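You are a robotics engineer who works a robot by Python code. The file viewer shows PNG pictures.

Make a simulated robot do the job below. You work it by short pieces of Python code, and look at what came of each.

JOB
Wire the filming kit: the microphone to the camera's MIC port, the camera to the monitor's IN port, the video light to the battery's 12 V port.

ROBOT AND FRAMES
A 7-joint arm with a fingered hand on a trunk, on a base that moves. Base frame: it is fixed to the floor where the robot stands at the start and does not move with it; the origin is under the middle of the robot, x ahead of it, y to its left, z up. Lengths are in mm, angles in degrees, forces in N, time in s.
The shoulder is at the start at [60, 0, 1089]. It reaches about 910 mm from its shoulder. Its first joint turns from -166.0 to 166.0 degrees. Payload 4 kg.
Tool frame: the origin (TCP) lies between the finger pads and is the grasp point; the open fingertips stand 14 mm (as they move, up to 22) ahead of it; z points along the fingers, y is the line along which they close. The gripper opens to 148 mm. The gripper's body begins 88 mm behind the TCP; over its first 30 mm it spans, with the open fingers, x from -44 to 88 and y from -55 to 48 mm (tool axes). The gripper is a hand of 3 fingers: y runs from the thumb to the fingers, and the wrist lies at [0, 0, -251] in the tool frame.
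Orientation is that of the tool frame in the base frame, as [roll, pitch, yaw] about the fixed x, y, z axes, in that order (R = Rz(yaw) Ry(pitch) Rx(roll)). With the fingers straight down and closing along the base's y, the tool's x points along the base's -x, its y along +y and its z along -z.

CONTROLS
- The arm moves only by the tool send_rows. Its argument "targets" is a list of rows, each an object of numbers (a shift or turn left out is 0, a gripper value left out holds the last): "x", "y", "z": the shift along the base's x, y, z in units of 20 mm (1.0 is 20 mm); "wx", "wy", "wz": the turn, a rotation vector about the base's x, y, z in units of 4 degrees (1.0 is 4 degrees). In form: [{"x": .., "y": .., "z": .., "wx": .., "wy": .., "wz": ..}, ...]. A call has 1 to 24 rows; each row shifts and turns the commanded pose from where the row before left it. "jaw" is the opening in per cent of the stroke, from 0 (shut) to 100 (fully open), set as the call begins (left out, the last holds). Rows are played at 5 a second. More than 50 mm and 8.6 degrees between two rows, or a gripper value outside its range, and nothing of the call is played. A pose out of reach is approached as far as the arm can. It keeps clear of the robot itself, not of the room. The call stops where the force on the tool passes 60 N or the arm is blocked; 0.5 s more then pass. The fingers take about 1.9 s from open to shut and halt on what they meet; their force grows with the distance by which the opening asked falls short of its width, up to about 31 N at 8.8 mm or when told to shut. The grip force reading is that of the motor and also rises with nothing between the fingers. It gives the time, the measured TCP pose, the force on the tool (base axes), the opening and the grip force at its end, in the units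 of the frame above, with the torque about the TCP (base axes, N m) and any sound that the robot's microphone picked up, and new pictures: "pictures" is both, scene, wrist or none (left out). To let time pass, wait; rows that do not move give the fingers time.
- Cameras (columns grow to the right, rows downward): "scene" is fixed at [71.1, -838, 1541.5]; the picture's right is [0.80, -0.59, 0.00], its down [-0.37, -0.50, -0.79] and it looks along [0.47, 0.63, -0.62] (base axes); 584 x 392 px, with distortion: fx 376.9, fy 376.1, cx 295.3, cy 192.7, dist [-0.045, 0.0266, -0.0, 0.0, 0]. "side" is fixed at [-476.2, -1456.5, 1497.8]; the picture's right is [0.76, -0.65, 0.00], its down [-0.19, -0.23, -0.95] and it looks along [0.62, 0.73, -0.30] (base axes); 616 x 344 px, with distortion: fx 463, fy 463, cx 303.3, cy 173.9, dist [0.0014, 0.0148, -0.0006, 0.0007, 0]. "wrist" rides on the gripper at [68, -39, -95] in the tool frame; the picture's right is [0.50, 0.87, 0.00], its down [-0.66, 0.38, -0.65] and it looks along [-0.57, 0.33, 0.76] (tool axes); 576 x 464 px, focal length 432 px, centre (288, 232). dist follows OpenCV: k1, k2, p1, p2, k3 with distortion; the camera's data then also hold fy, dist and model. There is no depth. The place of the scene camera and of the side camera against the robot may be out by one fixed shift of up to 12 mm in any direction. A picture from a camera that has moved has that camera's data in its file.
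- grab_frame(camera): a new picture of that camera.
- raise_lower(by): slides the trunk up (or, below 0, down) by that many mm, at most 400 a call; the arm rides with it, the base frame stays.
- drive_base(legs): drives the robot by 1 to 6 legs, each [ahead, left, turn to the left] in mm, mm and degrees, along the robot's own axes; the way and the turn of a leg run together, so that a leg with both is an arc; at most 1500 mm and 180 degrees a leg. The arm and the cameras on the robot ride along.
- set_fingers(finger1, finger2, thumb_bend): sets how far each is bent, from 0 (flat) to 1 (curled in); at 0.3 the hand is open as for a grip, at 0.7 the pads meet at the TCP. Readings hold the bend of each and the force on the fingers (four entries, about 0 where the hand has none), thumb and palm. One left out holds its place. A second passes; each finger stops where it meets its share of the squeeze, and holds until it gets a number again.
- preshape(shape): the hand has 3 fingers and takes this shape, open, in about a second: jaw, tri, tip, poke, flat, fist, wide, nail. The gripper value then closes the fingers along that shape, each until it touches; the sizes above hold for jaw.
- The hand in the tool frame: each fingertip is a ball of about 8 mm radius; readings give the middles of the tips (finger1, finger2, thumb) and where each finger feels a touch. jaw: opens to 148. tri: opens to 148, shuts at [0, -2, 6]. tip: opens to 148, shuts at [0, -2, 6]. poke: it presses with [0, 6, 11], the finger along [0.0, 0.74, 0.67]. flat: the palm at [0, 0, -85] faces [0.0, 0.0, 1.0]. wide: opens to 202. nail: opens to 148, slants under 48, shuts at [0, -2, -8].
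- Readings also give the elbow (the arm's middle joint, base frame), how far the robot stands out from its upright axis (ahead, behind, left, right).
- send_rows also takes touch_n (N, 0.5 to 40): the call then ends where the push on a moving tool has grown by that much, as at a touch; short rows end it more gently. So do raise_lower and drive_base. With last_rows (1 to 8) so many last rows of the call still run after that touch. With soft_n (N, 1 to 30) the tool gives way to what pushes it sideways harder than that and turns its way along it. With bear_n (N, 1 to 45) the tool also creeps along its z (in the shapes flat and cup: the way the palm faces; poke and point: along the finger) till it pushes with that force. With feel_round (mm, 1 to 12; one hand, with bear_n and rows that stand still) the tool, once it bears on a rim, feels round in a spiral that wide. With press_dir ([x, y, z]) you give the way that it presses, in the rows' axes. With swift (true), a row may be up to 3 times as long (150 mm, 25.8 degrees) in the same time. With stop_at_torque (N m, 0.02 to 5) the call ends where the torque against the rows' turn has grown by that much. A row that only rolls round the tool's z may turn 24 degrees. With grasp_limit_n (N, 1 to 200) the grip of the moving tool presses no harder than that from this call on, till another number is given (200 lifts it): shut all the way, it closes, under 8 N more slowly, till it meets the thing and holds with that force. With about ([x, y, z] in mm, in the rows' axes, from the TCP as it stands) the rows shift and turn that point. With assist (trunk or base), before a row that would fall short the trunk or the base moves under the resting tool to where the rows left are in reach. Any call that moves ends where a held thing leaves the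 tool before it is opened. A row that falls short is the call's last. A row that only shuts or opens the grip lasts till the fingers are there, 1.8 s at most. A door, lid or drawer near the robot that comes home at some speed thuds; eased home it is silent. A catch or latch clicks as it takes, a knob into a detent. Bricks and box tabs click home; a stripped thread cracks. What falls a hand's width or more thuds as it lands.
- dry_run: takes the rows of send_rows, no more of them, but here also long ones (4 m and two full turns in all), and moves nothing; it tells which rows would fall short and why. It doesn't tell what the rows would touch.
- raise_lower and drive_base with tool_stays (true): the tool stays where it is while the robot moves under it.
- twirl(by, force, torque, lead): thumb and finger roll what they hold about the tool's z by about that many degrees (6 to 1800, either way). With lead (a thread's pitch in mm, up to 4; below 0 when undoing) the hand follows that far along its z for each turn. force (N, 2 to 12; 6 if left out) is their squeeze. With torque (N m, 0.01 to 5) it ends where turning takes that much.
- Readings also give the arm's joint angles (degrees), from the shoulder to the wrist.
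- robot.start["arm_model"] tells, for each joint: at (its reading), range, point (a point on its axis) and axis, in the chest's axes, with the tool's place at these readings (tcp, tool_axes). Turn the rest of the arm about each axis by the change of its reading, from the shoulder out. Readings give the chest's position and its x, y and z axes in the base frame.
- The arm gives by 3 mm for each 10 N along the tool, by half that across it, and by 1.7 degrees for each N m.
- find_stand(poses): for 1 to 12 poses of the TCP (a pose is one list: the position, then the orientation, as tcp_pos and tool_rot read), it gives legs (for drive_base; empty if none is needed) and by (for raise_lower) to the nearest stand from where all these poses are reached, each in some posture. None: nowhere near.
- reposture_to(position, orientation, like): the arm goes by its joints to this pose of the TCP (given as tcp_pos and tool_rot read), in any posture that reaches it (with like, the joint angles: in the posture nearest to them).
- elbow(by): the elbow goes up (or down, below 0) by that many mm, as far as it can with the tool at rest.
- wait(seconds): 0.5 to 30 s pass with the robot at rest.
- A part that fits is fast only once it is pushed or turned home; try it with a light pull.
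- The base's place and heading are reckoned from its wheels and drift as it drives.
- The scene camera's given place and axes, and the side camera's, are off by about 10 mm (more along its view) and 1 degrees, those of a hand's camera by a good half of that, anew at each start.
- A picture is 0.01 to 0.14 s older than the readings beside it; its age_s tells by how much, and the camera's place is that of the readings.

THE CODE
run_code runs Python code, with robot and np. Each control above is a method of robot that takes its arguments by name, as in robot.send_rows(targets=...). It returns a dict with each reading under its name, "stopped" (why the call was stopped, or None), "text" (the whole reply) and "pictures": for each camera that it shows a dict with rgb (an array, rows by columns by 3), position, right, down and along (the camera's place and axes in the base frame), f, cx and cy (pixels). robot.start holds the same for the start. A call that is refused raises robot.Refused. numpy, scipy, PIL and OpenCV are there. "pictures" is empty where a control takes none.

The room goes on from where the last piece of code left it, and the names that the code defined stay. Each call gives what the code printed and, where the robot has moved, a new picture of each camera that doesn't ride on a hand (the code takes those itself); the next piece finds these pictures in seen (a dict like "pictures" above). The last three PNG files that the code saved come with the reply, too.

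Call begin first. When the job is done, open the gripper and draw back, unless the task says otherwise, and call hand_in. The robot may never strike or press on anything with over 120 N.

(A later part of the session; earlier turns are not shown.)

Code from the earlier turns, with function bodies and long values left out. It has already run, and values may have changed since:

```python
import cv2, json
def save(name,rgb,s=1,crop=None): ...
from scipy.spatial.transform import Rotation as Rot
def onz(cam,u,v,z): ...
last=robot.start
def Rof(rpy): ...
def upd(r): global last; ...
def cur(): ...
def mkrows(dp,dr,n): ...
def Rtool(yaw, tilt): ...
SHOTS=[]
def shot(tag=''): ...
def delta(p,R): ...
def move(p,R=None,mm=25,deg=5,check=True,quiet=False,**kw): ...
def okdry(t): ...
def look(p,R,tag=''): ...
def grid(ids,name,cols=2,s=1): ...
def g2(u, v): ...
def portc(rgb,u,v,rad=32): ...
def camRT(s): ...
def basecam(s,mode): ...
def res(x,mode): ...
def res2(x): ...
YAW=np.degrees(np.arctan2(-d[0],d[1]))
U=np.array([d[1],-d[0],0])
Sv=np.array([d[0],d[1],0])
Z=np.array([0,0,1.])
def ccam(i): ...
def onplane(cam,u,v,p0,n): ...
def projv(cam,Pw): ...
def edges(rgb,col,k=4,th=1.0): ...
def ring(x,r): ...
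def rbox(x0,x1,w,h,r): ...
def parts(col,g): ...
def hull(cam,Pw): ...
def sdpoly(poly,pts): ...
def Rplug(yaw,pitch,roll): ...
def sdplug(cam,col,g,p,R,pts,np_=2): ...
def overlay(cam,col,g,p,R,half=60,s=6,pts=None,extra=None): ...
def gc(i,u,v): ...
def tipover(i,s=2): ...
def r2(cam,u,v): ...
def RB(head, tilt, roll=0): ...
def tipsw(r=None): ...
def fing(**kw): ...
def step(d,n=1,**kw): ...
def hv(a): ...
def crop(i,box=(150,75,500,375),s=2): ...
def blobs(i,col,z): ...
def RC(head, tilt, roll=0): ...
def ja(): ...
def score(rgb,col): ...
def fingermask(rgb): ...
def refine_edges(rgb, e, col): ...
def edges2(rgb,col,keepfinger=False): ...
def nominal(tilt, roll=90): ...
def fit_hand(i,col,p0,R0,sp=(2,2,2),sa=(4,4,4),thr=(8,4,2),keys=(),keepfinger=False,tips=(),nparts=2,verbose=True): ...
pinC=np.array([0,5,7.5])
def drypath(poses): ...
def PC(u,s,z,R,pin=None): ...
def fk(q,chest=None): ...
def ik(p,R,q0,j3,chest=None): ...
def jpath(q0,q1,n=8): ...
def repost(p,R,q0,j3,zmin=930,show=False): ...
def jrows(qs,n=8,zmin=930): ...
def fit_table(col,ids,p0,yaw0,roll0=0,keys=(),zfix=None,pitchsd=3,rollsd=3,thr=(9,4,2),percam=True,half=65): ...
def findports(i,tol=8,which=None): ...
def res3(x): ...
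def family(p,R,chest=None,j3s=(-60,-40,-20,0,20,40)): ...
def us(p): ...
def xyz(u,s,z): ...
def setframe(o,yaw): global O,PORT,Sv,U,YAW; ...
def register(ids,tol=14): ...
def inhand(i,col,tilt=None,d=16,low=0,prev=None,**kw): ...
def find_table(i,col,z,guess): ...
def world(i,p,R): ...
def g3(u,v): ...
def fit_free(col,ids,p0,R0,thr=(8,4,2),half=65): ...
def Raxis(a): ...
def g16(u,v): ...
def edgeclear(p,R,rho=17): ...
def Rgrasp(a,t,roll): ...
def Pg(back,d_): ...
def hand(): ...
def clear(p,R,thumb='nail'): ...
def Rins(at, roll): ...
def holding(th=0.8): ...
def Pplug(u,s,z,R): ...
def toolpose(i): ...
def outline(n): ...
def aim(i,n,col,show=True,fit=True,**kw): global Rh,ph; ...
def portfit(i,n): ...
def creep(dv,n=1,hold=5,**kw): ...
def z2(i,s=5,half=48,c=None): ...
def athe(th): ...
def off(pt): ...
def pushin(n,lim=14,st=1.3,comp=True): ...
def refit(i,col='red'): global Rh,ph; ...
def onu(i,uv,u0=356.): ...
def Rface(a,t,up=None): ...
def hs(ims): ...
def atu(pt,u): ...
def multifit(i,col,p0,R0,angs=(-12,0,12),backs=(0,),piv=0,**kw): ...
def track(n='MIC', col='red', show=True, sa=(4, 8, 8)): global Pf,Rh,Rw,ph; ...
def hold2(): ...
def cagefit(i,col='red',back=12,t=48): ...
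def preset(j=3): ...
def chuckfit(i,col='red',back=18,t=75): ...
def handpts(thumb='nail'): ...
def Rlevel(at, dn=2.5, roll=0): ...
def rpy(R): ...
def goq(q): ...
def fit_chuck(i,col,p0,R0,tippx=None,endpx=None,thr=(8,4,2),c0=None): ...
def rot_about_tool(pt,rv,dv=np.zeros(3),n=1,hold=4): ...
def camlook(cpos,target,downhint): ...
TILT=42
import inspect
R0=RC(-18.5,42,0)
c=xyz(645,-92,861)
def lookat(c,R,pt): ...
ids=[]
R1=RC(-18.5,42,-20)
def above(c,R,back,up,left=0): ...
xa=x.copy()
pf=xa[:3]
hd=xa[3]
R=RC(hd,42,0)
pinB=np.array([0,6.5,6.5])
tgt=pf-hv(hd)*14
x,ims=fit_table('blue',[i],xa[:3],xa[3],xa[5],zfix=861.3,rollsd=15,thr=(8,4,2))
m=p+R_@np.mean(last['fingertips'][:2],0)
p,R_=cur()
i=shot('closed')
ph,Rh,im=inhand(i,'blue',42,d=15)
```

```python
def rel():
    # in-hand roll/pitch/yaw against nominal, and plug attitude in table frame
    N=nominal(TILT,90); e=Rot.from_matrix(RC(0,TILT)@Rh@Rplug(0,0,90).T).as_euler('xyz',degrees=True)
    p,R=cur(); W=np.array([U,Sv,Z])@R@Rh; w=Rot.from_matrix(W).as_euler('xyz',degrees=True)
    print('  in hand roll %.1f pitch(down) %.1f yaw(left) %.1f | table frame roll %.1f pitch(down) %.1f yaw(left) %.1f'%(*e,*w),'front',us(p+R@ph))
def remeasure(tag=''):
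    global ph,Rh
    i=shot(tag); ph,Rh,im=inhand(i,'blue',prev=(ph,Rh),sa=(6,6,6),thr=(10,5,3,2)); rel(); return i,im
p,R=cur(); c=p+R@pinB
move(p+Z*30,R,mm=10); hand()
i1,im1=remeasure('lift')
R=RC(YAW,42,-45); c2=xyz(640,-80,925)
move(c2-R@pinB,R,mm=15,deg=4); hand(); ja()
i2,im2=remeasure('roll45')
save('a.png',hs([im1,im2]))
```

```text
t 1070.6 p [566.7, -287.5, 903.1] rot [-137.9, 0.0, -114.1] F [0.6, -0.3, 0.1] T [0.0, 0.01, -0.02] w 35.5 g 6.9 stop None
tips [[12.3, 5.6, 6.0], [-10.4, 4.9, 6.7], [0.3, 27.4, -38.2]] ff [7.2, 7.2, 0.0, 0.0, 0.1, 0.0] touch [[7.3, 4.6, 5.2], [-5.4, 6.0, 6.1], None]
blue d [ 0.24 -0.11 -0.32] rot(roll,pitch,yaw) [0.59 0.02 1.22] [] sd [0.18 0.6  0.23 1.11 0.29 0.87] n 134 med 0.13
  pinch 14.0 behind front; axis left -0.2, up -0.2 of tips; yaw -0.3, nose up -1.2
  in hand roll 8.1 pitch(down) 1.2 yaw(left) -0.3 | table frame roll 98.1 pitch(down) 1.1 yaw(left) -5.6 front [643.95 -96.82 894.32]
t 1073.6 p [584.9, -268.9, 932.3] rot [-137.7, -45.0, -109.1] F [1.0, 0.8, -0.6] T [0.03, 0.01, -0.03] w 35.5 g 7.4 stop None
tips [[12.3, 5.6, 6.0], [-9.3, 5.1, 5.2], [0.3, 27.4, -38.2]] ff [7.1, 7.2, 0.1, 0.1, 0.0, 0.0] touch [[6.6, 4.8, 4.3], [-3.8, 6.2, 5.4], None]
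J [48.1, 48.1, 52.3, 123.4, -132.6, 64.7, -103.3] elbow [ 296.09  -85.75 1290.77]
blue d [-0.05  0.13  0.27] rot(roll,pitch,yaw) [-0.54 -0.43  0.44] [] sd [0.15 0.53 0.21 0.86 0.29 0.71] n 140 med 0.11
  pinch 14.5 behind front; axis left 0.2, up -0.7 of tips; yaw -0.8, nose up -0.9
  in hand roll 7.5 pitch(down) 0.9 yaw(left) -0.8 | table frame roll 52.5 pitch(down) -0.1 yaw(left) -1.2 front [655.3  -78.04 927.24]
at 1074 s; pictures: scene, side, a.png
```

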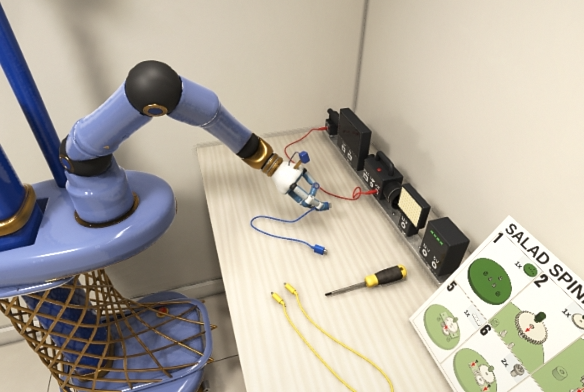

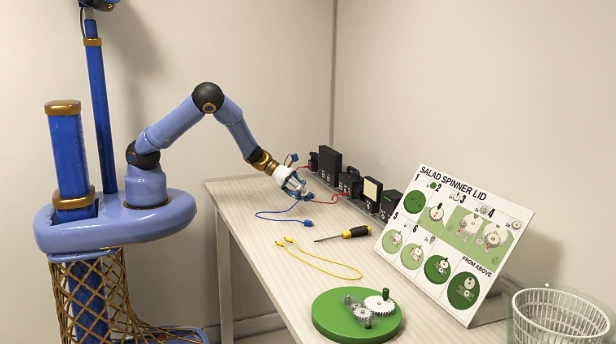

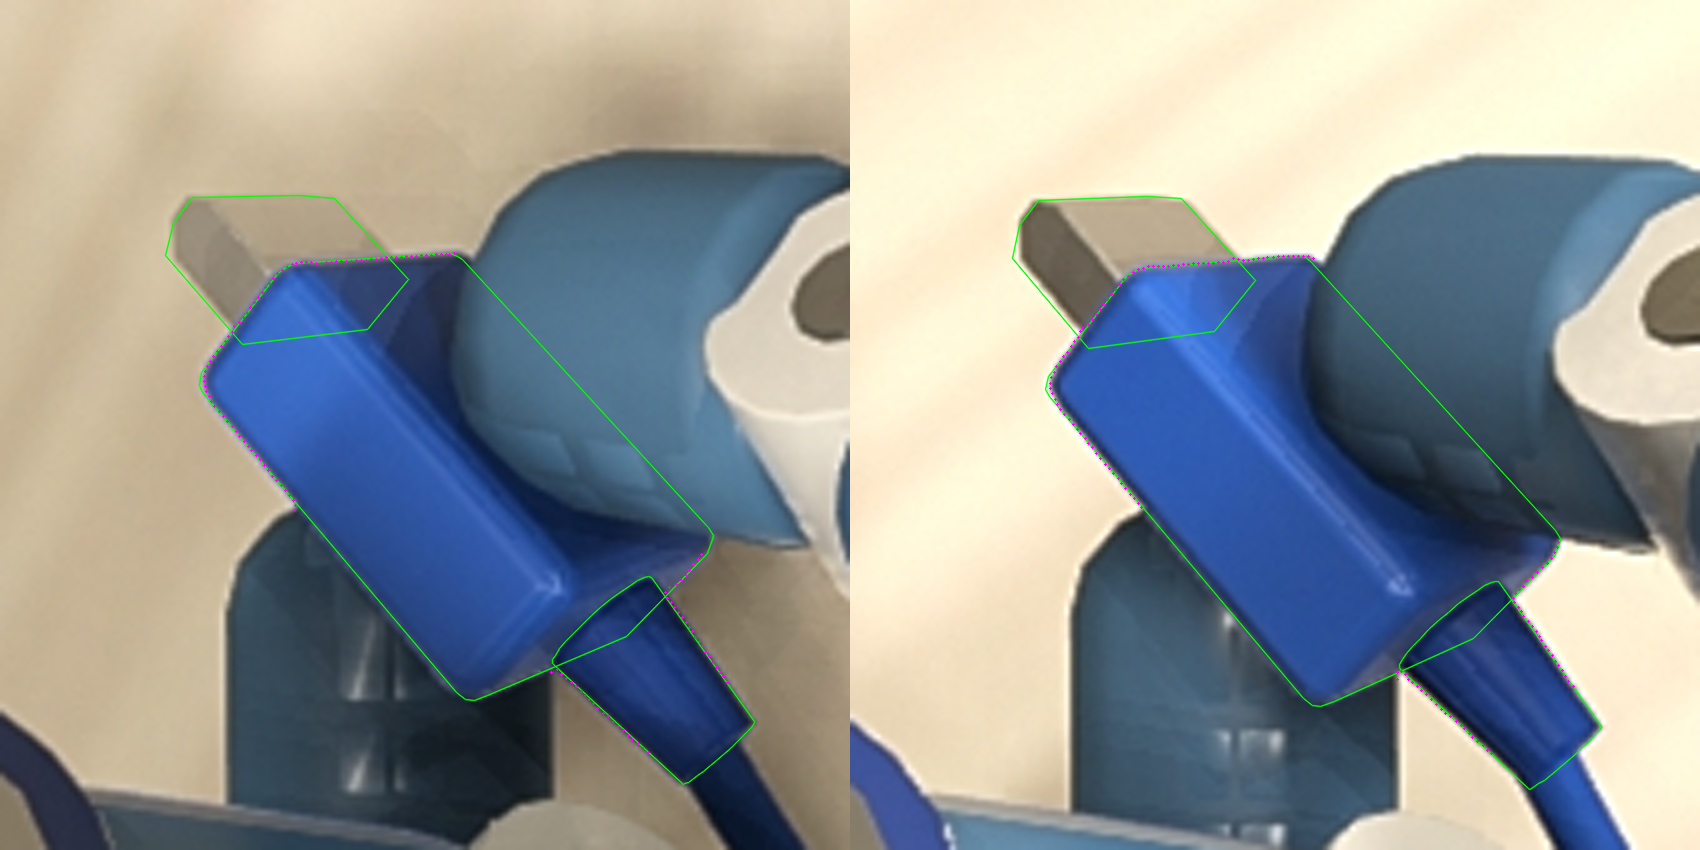

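```python
def zel():
    # elevation of the wrist over the plug's flat plane (positive = good for left roll)
    n=Rh[:,2]  # plug thickness axis; for roll 90 it points to the right (+x tool)
    return np.degrees(np.arcsin(n@np.array([0,0,-1.])))
print('wrist elevation',zel(),Rh[:,2])
R=RC(-24,42,-7.5); 
move(Pplug(650,-92,885,R),R,mm=15,deg=4)
move(Pplug(650,-92,864.5,R),R,mm=8,touch_n=2)
upd(robot.wait(seconds=0.5)); hand()
i1,im1=remeasure('low'); print('wrist elevation',zel())
fing(finger1=0.712,finger2=0.658)
upd(robot.wait(seconds=0.5)); hand()
tp=np.array(last['fingertips']); ph=ph+((tp[0]+tp[1])/2-(SHOTS[i1]['tips'][0]+SHOTS[i1]['tips'][1])/2)
i2,im2=remeasure('shifted'); print('wrist elevation',zel())
save('a.png',hs([im1,im2]))
```

```text
wrist elevation -4.996141906434549 [0.99 0.1  0.09]
t 1076.0 p [574.4, -284.1, 892.1] rot [-138.1, -7.3, -113.8] F [-0.7, 0.1, -0.2] T [0.0, 0.04, 0.03] w 35.5 g 7.1 stop None
t 1077.3 p [574.2, -283.2, 873.0] rot [-138.1, -7.3, -114.3] F [-0.4, -0.3, 0.0] T [-0.06, -0.01, 0.03] w 35.4 g 7.4 stop None
tips [[12.3, 5.6, 6.0], [-9.3, 5.1, 5.2], [0.3, 27.4, -38.2]] ff [7.2, 7.1, 0.0, 0.0, 0.0, 0.0] touch [[6.7, 5.5, 4.8], [-3.8, 5.6, 6.1], None]
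blue d [-0.37  0.54  0.4 ] rot(roll,pitch,yaw) [ 0.38  0.3  -0.36] [] sd [0.19 0.69 0.27 1.14 0.34 0.92] n 128 med 0.21
  pinch 14.2 behind front; axis left -0.4, up -0.2 of tips; yaw -0.4, nose up -1.2
  in hand roll 7.9 pitch(down) 1.2 yaw(left) -0.4 | table frame roll 90.6 pitch(down) 1.2 yaw(left) -6.0 front [648.54 -92.17 865.37]
wrist elevation -5.478120982565443
bend [0.72, 0.64, 1.0] tips [[4.9, -2.1, 4.3], [-16.0, 7.8, 8.2], [-0.2, 27.9, -40.1]] ff [4.7, 4.7, 0.0, 0.0, 0.0, 0.0] g 4.5 F [0.2, 0.8, 0.1] None
tips [[6.9, -3.0, 5.6], [-13.8, 5.3, 7.7], [-0.2, 27.9, -40.1]] ff [6.3, 6.5, 0.0, 0.1, 0.1, 0.0] touch [[1.0, -1.2, 5.4], [-9.4, 3.1, 5.5], None]
blue d [ 1.16 -0.91 -2.7 ] rot(roll,pitch,yaw) [-20.88   9.75  -3.9 ] [] sd [0.25 0.56 0.37 1.22 0.89 1.  ] n 107 med 0.08
  pinch 15.5 behind front; axis left -0.1, up 0.5 of tips; yaw 9.1, nose up -5.5
  in hand roll -12.5 pitch(down) 5.5 yaw(left) 9.1 | table frame roll 70.3 pitch(down) 6.7 yaw(left) 2.9 front [653.73 -84.16 865.74]
wrist elevation 2.4444901198451006
at 1080 s; pictures: scene, side, a.png
```

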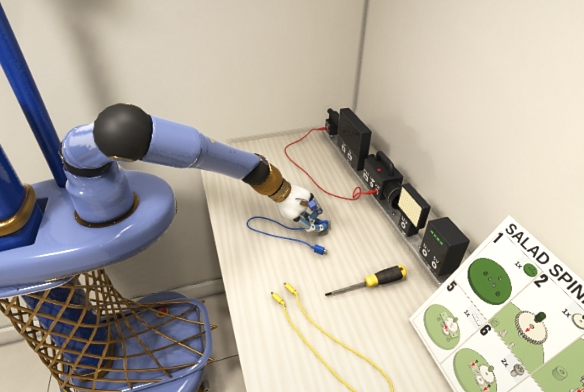

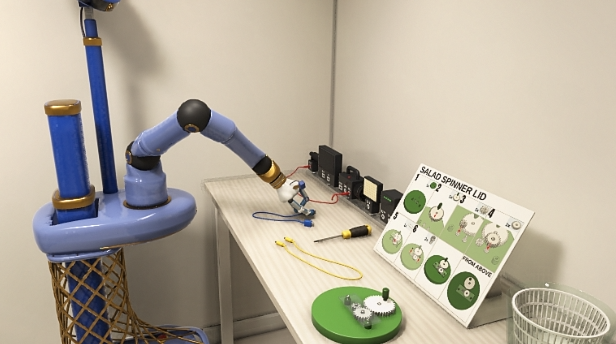

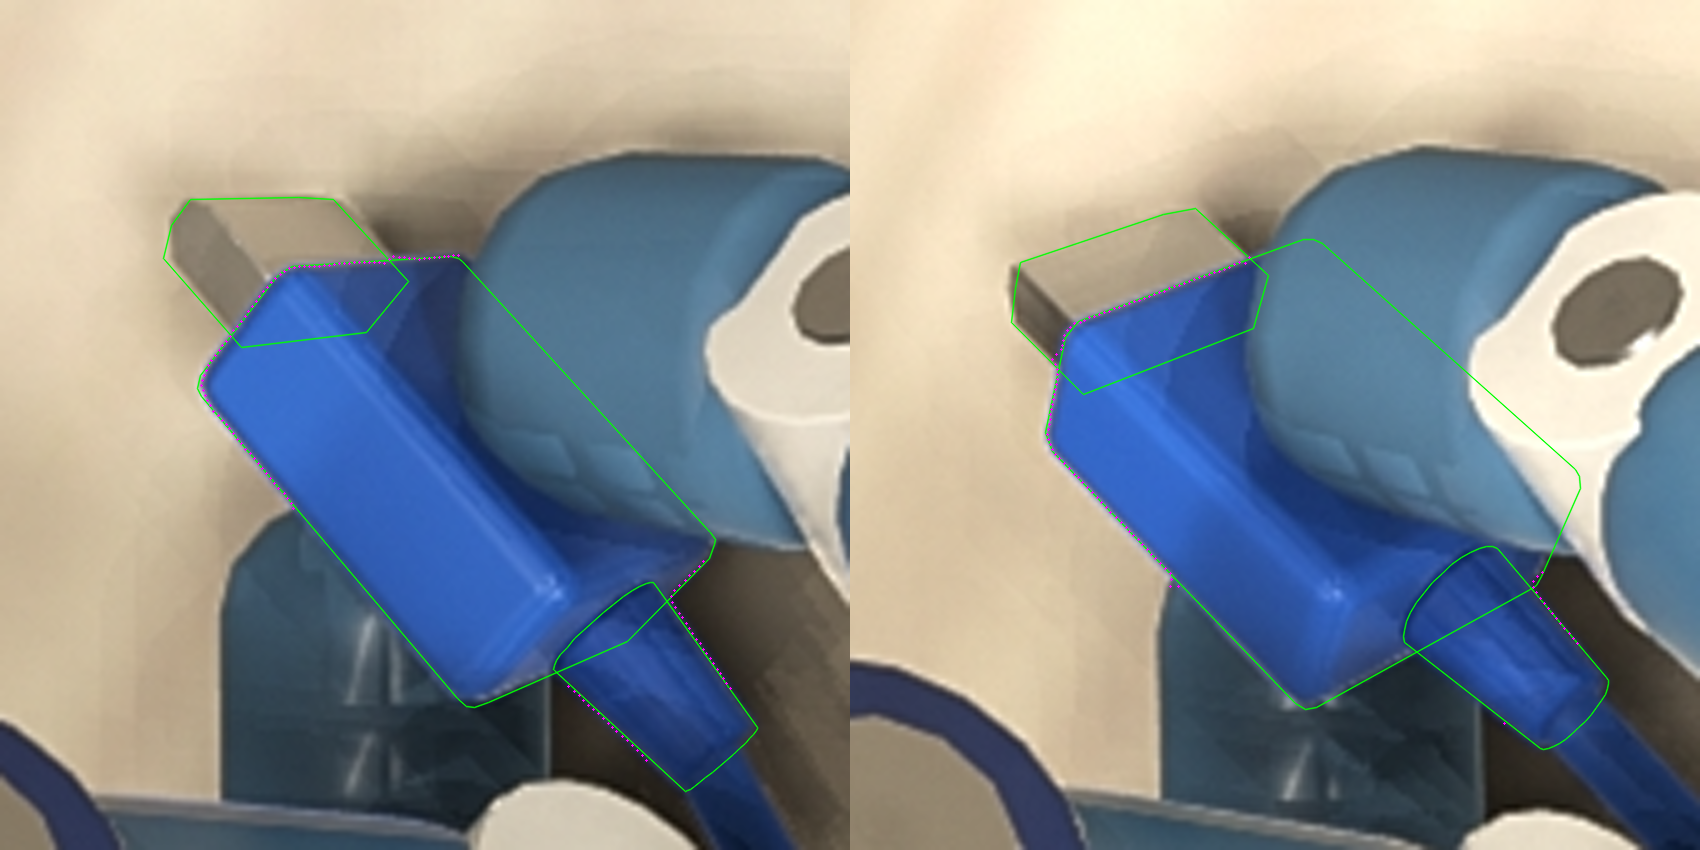

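```python
step([0,0,30],3)
upd(robot.wait(seconds=1.0)); hand()
i2,im2=remeasure('shifted lift'); print('wrist elevation',zel())
def Rport(dn=0,roll=0,yaw=0):
    # hand rotation that brings the held flat plug to the port attitude (left roll)
    return Rplug(YAW+yaw,dn,roll)@Rh.T
for dn,ro in((0,0),(2,2),(3,3)):
    R=Rport(dn,ro); p=Pplug(825.4,45.5,900.1,R)
    print(dn,ro,clear(p,R,'curl'),[(n,round(us(p+R@q)[2]-r-851,1)) for q,r,n in handpts('curl') if n!='palm'], 'palm',min(round(us(p+R@q)[2]-r-851,1) for q,r,n in handpts('curl') if n=='palm'))
R=Rport(2,2); p=Pplug(825.4,45.5,900.1,R)
for j3 in(-20,0,20,40):
    q,e=ik(p,R,[-14,72,0,73,-113,70,-119],j3); print(j3,q.round(0),round(e,1),[us(w).round(0) for w in fk(q)[2][3:7]])
save('a.png',im2)
```

```text
t 1080.7 p [575.0, -284.4, 902.6] rot [-138.1, -7.2, -114.3] F [0.1, 0.3, -0.4] T [0.02, 0.0, -0.02] w 40.6 g 6.5 stop None
tips [[6.9, -3.0, 5.6], [-13.8, 5.3, 7.7], [-0.2, 27.9, -40.1]] ff [6.3, 6.2, 0.1, 0.1, 0.0, 0.1] touch [[0.6, -1.4, 6.3], [-9.2, 2.5, 5.6], None]
blue d [ 0.5  -0.33 -0.64] rot(roll,pitch,yaw) [-1.52  1.11 -0.11] [] sd [0.47 0.44 0.6  1.23 1.03 0.94] n 105 med 0.09
  pinch 16.0 behind front; axis left 0.1, up 0.1 of tips; yaw 10.2, nose up -5.8
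  in hand roll -13.9 pitch(down) 5.8 yaw(left) 10.2 | table frame roll 68.9 pitch(down) 7.2 yaw(left) 3.9 front [656.23 -85.16 894.46]
wrist elevation 2.672107369057299
0 0 face 7 f0 tip, table -3 f1 kn, wall 190 wrist [('f0 tip', np.float64(51.4)), ('f0 dj', np.float64(58.3)), ('f0 kn', np.float64(70.3)), ('f0 base', np.float64(69.6)), ('f1 tip', np.float64(29.0)), ('f1 dj', np.float64(16.2)), ('f1 kn', np.float64(-3.1)), ('f1 base', np.float64(7.0)), ('th tip', np.float64(37.4)), ('th dj', np.float64(41.2)), ('th kn', np.float64(49.7)), ('cam', np.float64(116.6)), ('wrist', np.float64(14.8))] palm 12.8
2 2 face 6 f0 tip, table -0 f1 kn, wall 191 wrist [('f0 tip', np.float64(51.9)), ('f0 dj', np.float64(59.7)), ('f0 kn', np.float64(73.0)), ('f0 base', np.float64(74.5)), ('f1 tip', np.float64(29.6)), ('f1 dj', np.float64(17.7)), ('f1 kn', np.float64(-0.2)), ('f1 base', np.float64(12.2)), ('th tip', np.float64(40.1)), ('th dj', np.float64(43.7)), ('th kn', np.float64(52.7)), ('cam', np.float64(122.2)), ('wrist', np.float64(28.1))] palm 18.2
3 3 face 6 f0 tip, table 1 f1 kn, wall 191 wrist [('f0 tip', np.float64(52.2)), ('f0 dj', np.float64(60.5)), ('f0 kn', np.float64(74.3)), ('f0 base', np.float64(76.9)), ('f1 tip', np.float64(29.9)), ('f1 dj', np.float64(18.5)), ('f1 kn', np.float64(1.3)), ('f1 base', np.float64(14.8)), ('th tip', np.float64(41.4)), ('th dj', np.float64(45.0)), ('th kn', np.float64(54.1)), ('cam', np.float64(124.9)), ('wrist', np.float64(34.6))] palm 20.9
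-20 [ -26.   71.  -20.   77. -102.   56.  -98.] 0.0 [array([ 399.,  226., 1165.]), array([ 488.,  235., 1103.]), array([622., 220., 929.]), array([673., 172., 922.])]
0 [ -14.   69.    0.   77. -115.   67. -103.] 0.0 [array([ 416.,  169., 1175.]), array([ 502.,  190., 1110.]), array([622., 220., 929.]), array([673., 172., 922.])]
20 [  -1.   71.   20.   77. -128.   78. -110.] 0.0 [array([ 427.,  110., 1165.]), array([ 511.,  144., 1103.]), array([622., 220., 929.]), array([673., 172., 922.])]
40 [  11.   77.   40.   77. -144.   87. -120.] 0.0 [array([ 432.,   54., 1134.]), array([ 514.,  100., 1078.]), array([622., 220., 929.]), array([673., 172., 922.])]
at 1082 s; pictures: scene, side, a.png
```

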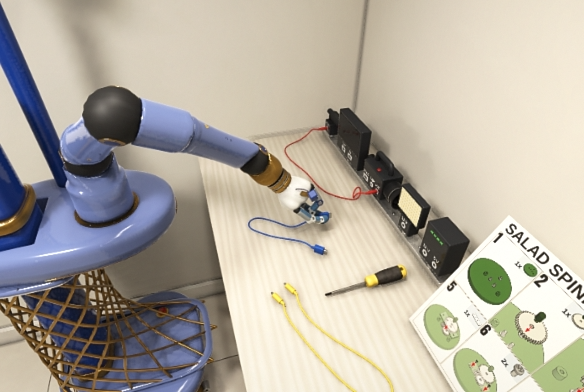

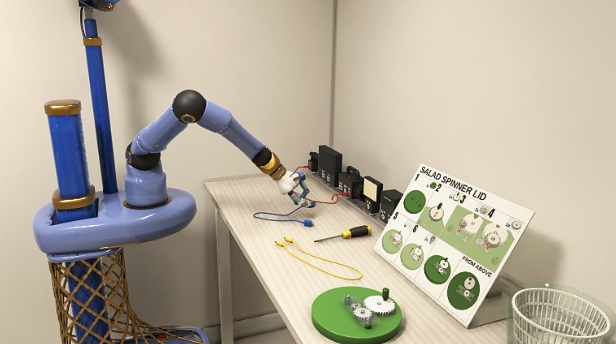

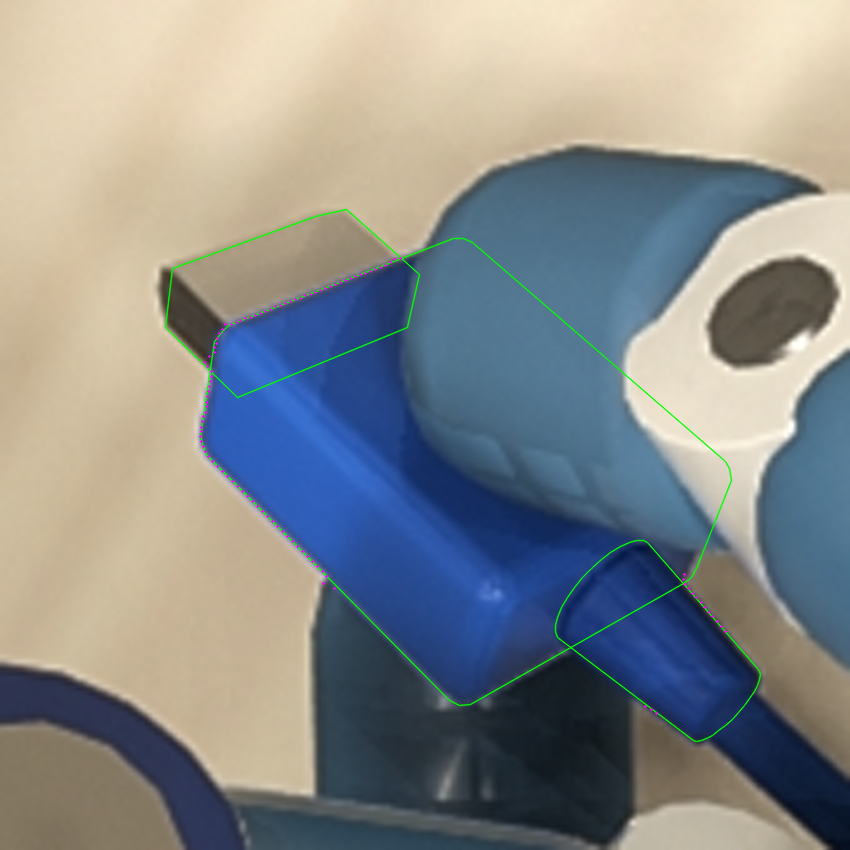

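```python
Rp=Rport(2,2)
R=Rot.from_rotvec(U*35,degrees=True).as_matrix()@Rp
move(Pplug(690,-30,940,R),R,mm=18,deg=4); hand(); ja()
move(Pplug(730,40,935,Rp),Rp,mm=18,deg=4); hand(); ja()
upd(robot.wait(seconds=0.5))
i1,im1=remeasure('preVID'); print(findports(i1,16))
save('a.png',hs([SHOTS[i1]['cam']['rgb']]),2)
```

```text
t 1083.9 p [624.3, -238.1, 947.5] rot [-126.0, -38.0, -119.2] F [0.0, 0.1, -0.6] T [0.01, 0.0, -0.02] w 40.6 g 6.3 stop None
tips [[7.6, -1.9, 5.4], [-14.3, 4.3, 6.8], [-0.2, 27.9, -40.1]] ff [6.1, 6.2, 0.0, 0.1, 0.0, 0.0] touch [[1.8, -1.1, 5.8], [-9.5, 3.0, 5.5], None]
J [43.5, 50.6, 54.6, 120.9, -134.5, 69.5, -92.9] elbow [ 314.8   -75.57 1282.07]
t 1086.1 p [685.8, -181.0, 940.0] rot [-107.4, -71.0, -135.5] F [-0.4, 0.7, 0.0] T [-0.01, 0.0, -0.01] w 40.8 g 6.1 stop None
tips [[7.6, -1.9, 5.4], [-13.7, 3.7, 5.7], [-0.2, 27.9, -40.1]] ff [5.9, 6.0, 0.0, 0.1, 0.0, 0.0] touch [[1.9, -1.3, 5.7], [-9.9, 2.7, 5.9], None]
J [14.4, 63.8, 38.9, 104.0, -137.4, 96.7, -108.2] elbow [ 408.44   33.77 1207.47]
blue d [0.14 0.24 0.4 ] rot(roll,pitch,yaw) [ 3.4  -1.87  1.92] [] sd [0.23 0.24 0.3  1.14 0.63 0.68] n 121 med 0.1
  pinch 16.8 behind front; axis left 0.5, up -1.1 of tips; yaw 8.8, nose up -3.5
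  in hand roll -10.6 pitch(down) 3.5 yaw(left) 8.8 | table frame roll 5.8 pitch(down) -0.2 yaw(left) 1.6 front [728.74  40.79 935.51]
[('B5', array([478.53,  38.31]), 0.9552537596475493, array([ 0.98, -0.83])), ('B12', array([457.38,  44.11]), 0.9669279216129604, array([ 1.3 , -0.73])), ('L', array([391.54,  61.7 ]), 0.9429091635320462, array([ 2.46, -0.8 ])), ('EAR', array([182.77, 118.07]), 0.9463151962736331, array([ 5.5 , -0.84])), ('VID', array([109.99, 137.75]), 0.9498568848551766, array([ 7.13, -0.74]))]
at 1087 s; pictures: scene, side, a.png
```

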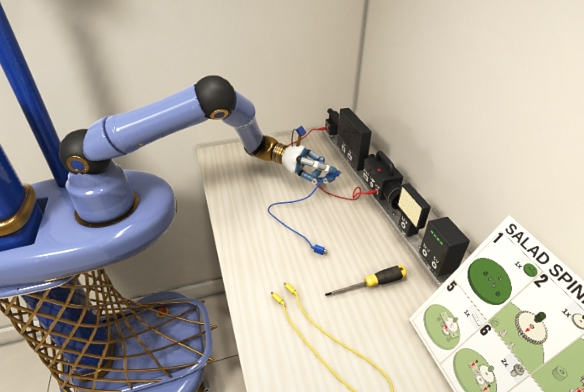

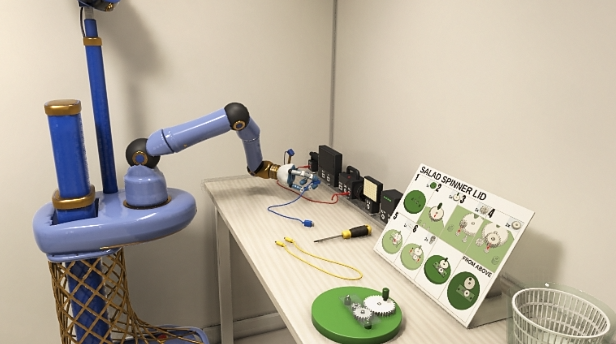

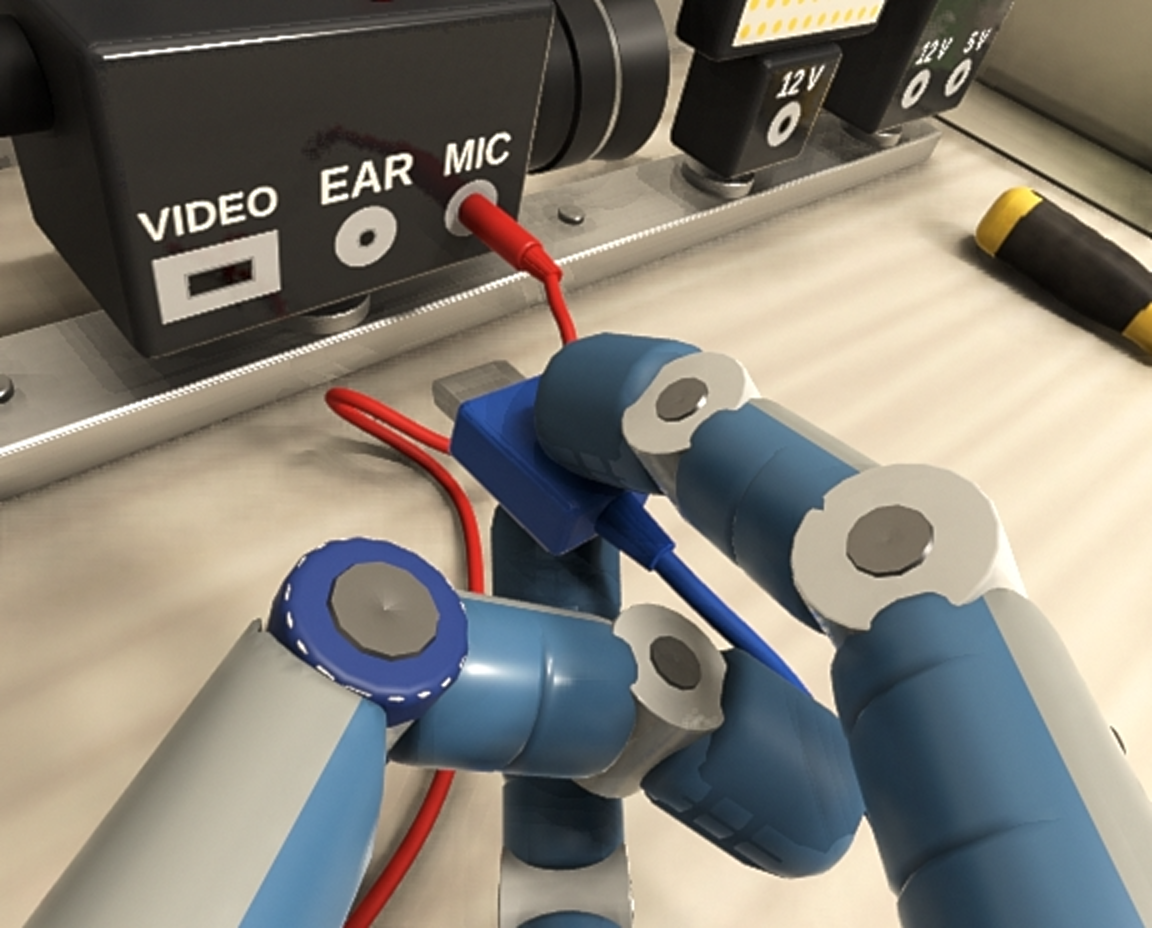

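```python
ids=[i1]
ids.append(look(Pplug(765,75,935,Rp),Rp,'reg2'))
ids.append(look(Pplug(770,30,930,Rp),Rp,'reg3'))
register(ids,16)
def redpath(i,z=852.7):
    c=ccam(i); rgb=c['rgb'].astype(int)
    m=(rgb[...,0]>110)&(rgb[...,0]>2.2*rgb[...,1])&(rgb[...,0]>2.2*rgb[...,2])
    ys,xs=np.nonzero(m); k=np.random.choice(len(xs),min(len(xs),600),replace=False)
    return np.array([us(onz(c,xs[j],ys[j],z)) for j in k])
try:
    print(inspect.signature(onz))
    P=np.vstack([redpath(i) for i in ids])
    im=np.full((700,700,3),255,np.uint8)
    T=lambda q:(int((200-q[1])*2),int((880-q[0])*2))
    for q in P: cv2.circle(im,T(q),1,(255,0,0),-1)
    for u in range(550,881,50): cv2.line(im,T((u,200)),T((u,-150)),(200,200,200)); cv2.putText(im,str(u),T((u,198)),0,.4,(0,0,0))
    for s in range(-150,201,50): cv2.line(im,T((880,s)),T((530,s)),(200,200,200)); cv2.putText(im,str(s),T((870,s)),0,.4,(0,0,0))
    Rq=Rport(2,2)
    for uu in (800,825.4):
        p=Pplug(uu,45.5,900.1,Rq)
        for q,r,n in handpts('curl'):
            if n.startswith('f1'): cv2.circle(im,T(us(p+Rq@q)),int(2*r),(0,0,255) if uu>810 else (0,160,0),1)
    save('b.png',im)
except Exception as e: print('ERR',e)
save('a.png',hs([SHOTS[i]['cam']['rgb'] for i in ids[1:]]),1.6)
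```

```text
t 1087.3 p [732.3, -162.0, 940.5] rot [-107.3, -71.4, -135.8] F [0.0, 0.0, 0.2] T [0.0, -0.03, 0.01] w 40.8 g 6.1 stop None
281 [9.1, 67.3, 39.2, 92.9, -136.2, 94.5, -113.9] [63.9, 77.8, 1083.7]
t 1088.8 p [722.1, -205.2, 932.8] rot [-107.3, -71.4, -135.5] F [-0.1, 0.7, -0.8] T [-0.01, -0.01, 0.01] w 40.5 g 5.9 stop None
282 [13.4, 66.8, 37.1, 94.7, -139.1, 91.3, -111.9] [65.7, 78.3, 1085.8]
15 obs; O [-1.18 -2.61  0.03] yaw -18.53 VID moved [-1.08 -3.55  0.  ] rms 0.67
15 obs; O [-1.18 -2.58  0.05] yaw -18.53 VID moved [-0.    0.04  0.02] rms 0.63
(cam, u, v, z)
at 1089 s; pictures: scene, side, b.png, a.png
```

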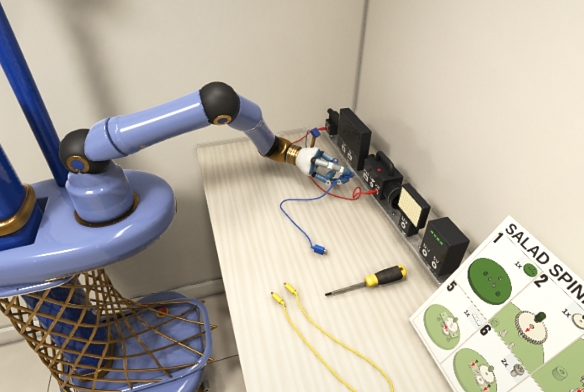

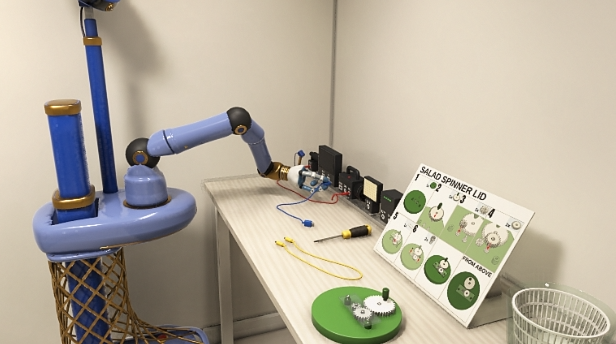

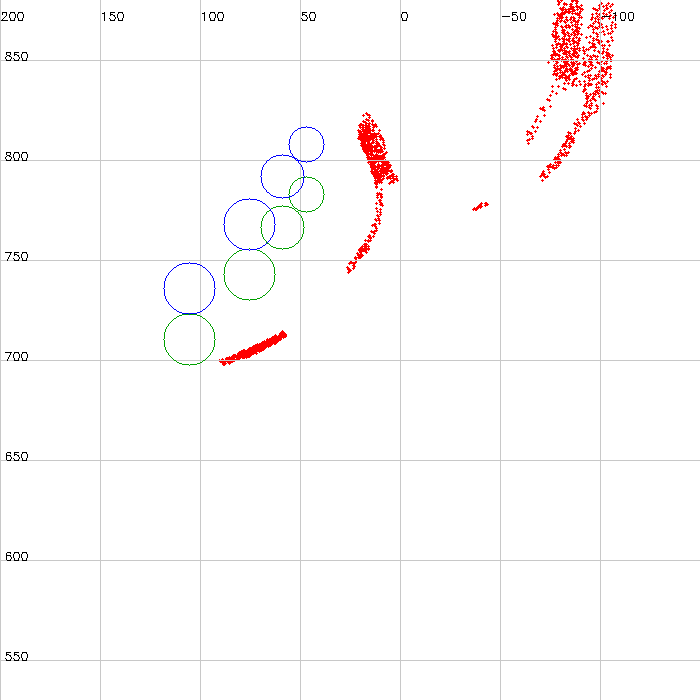

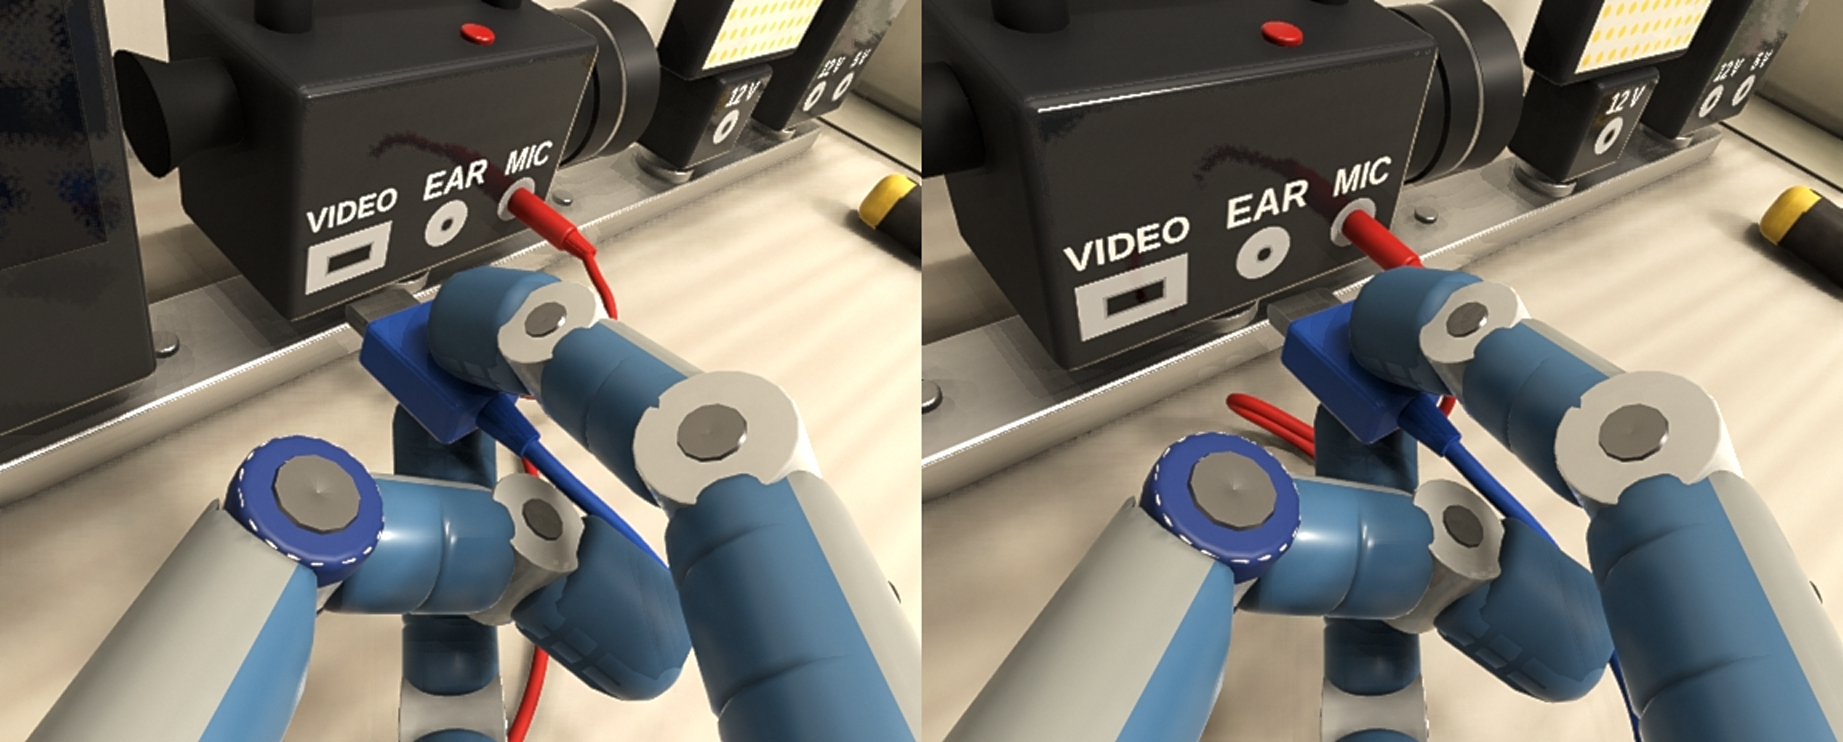

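```python
i1,im1=remeasure('x'); print(zel())
Rp=Rport(2.5,2.5)
move(Pplug(800,48,918,Rp),Rp,mm=12,deg=3)
move(Pplug(808,45.5,908,Rp),Rp,mm=6,touch_n=2.5)
move(Pplug(808,45.5,900.6,Rp),Rp,mm=3,touch_n=2)
upd(robot.wait(seconds=0.5)); hand(); print(last['mean force']); print(clear(*cur(),'curl'))
i=shot('aimVID'); d,im=aim(i,'VID','blue'); rel()
save('a.png',hs([SHOTS[i]['cam']['rgb'],im]),1.3)
```

```text
blue d [0.11 0.25 0.2 ] rot(roll,pitch,yaw) [ 1.37 -0.8   0.94] [] sd [0.3  0.37 0.4  1.38 0.81 0.94] n 116 med 0.21
  pinch 16.9 behind front; axis left 0.5, up -1.2 of tips; yaw 8.2, nose up -2.5
  in hand roll -9.3 pitch(down) 2.5 yaw(left) 8.2 | table frame roll 6.6 pitch(down) -0.8 yaw(left) 2.1 front [771.13  34.01 928.55]
1.2299898561879306
t 1090.4 p [752.6, -198.3, 922.8] rot [-111.0, -76.3, -134.0] F [0.7, -0.2, 0.7] T [0.04, -0.01, 0.01] w 40.7 g 6.2 stop None
t 1091.5 p [761.2, -205.1, 914.7] rot [-112.7, -76.9, -132.2] F [-0.1, 1.3, -0.2] T [0.03, 0.02, 0.01] w 40.7 g 5.9 stop None
t 1092.6 p [762.4, -204.1, 905.4] rot [-110.6, -76.8, -134.9] F [0.3, 0.6, 0.0] T [-0.02, 0.03, 0.0] w 40.7 g 5.8 stop None
tips [[7.6, -1.9, 5.4], [-13.7, 3.7, 5.7], [-0.2, 27.9, -40.1]] ff [5.9, 6.1, 0.1, 0.0, 0.0, 0.0] touch [[1.8, -1.5, 5.5], [-9.3, 2.7, 5.3], None]
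[0.32, 0.22, -0.25]
face 24 f0 tip, table 1 f1 kn, wall 177 wrist
blue d [-0.18  0.23  0.22] rot(roll,pitch,yaw) [-0.83  0.04  0.22] [] sd [0.19 0.27 0.27 1.08 0.53 0.61] n 126 med 0.1
  pinch 16.7 behind front; axis left 0.3, up -1.0 of tips; yaw 8.2, nose up -2.3
ring scale 1.000 port-tip (u,s,z) [ 6.53 -0.73 -0.89] | axis left -0.2 up -2.5 | los [ 0.49 -0.59 -0.64] | port corr [-0.17  0.39 -0.35] 63 | if touching: port-tip [0.   7.08 7.59]
  in hand roll -10.1 pitch(down) 2.3 yaw(left) 8.2 | table frame roll 1.5 pitch(down) 2.5 yaw(left) -0.2 front [808.33  46.94 900.18]
at 1093 s; pictures: scene, side, a.png
```

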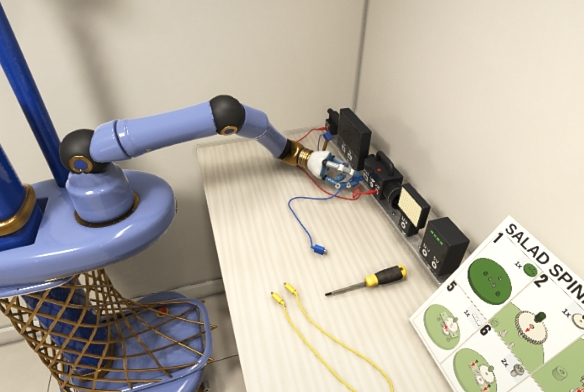

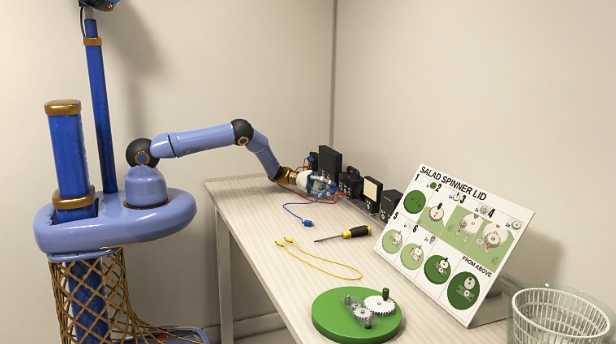

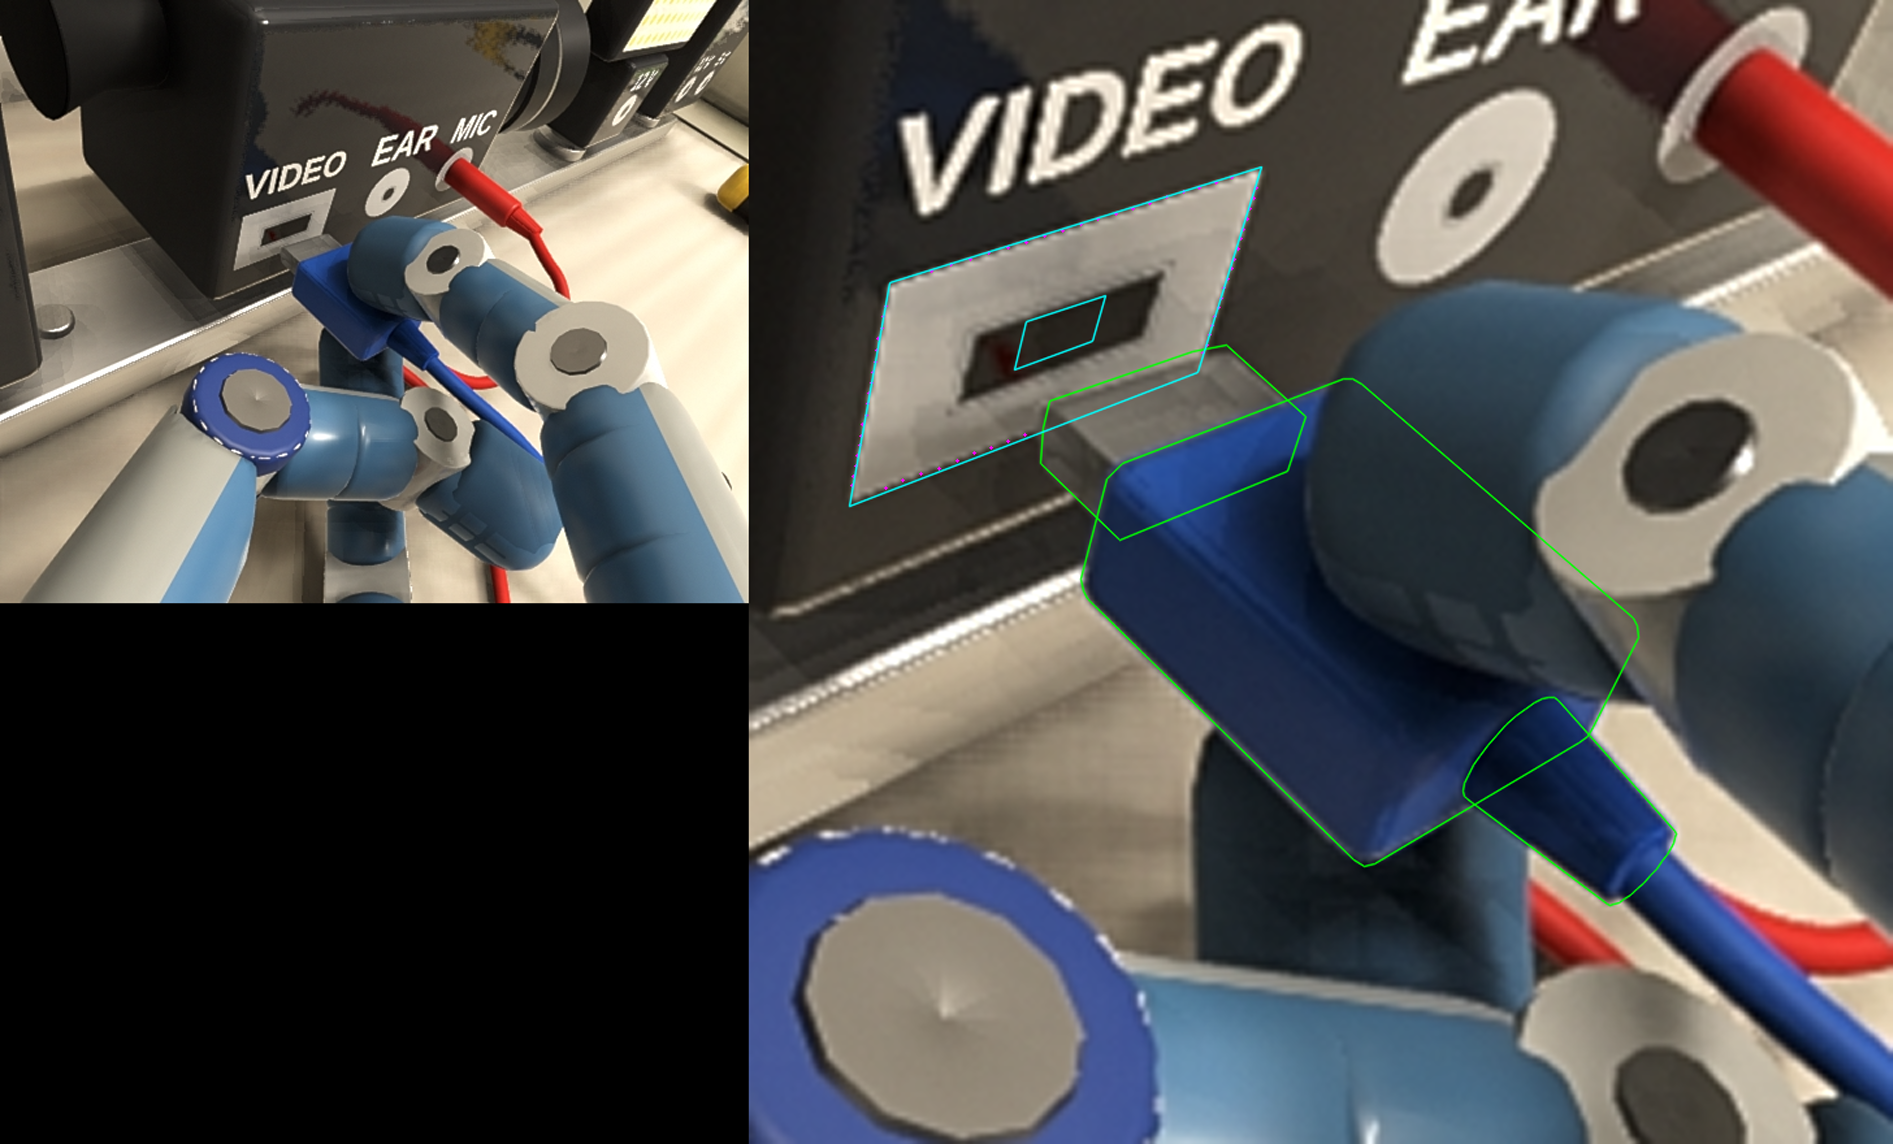

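```python
creep(4.5*U-0.7*Sv-0.7*Z,2,4)
i=shot('aimVID2'); d,im=aim(i,'VID','blue'); rel()
save('a.png',im,1.2)
```

```text
F(u,s,z) [-0.06  0.11 -0.16] ff [6.0, 6.1, 0.0, 0.0, 0.0, 0.1]  
blue d [-0.03  0.03  0.03] rot(roll,pitch,yaw) [ 1.05 -0.38  0.15] [] sd [0.19 0.25 0.26 1.1  0.54 0.65] n 129 med 0.12
  pinch 16.7 behind front; axis left 0.4, up -1.0 of tips; yaw 7.9, nose up -2.1
ring scale 0.995 port-tip (u,s,z) [1.34 0.82 0.32] | axis left -0.0 up -2.1 | los [ 0.49 -0.59 -0.64] | port corr [ 0.29  0.51 -0.14] 56 | if touching: port-tip [-0.    2.41  2.05]
  in hand roll -9.1 pitch(down) 2.1 yaw(left) 7.9 | table frame roll 2.7 pitch(down) 2.1 yaw(left) -0.1 front [814.86  44.42 899.52]
at 1094 s; pictures: scene, side, a.png
```

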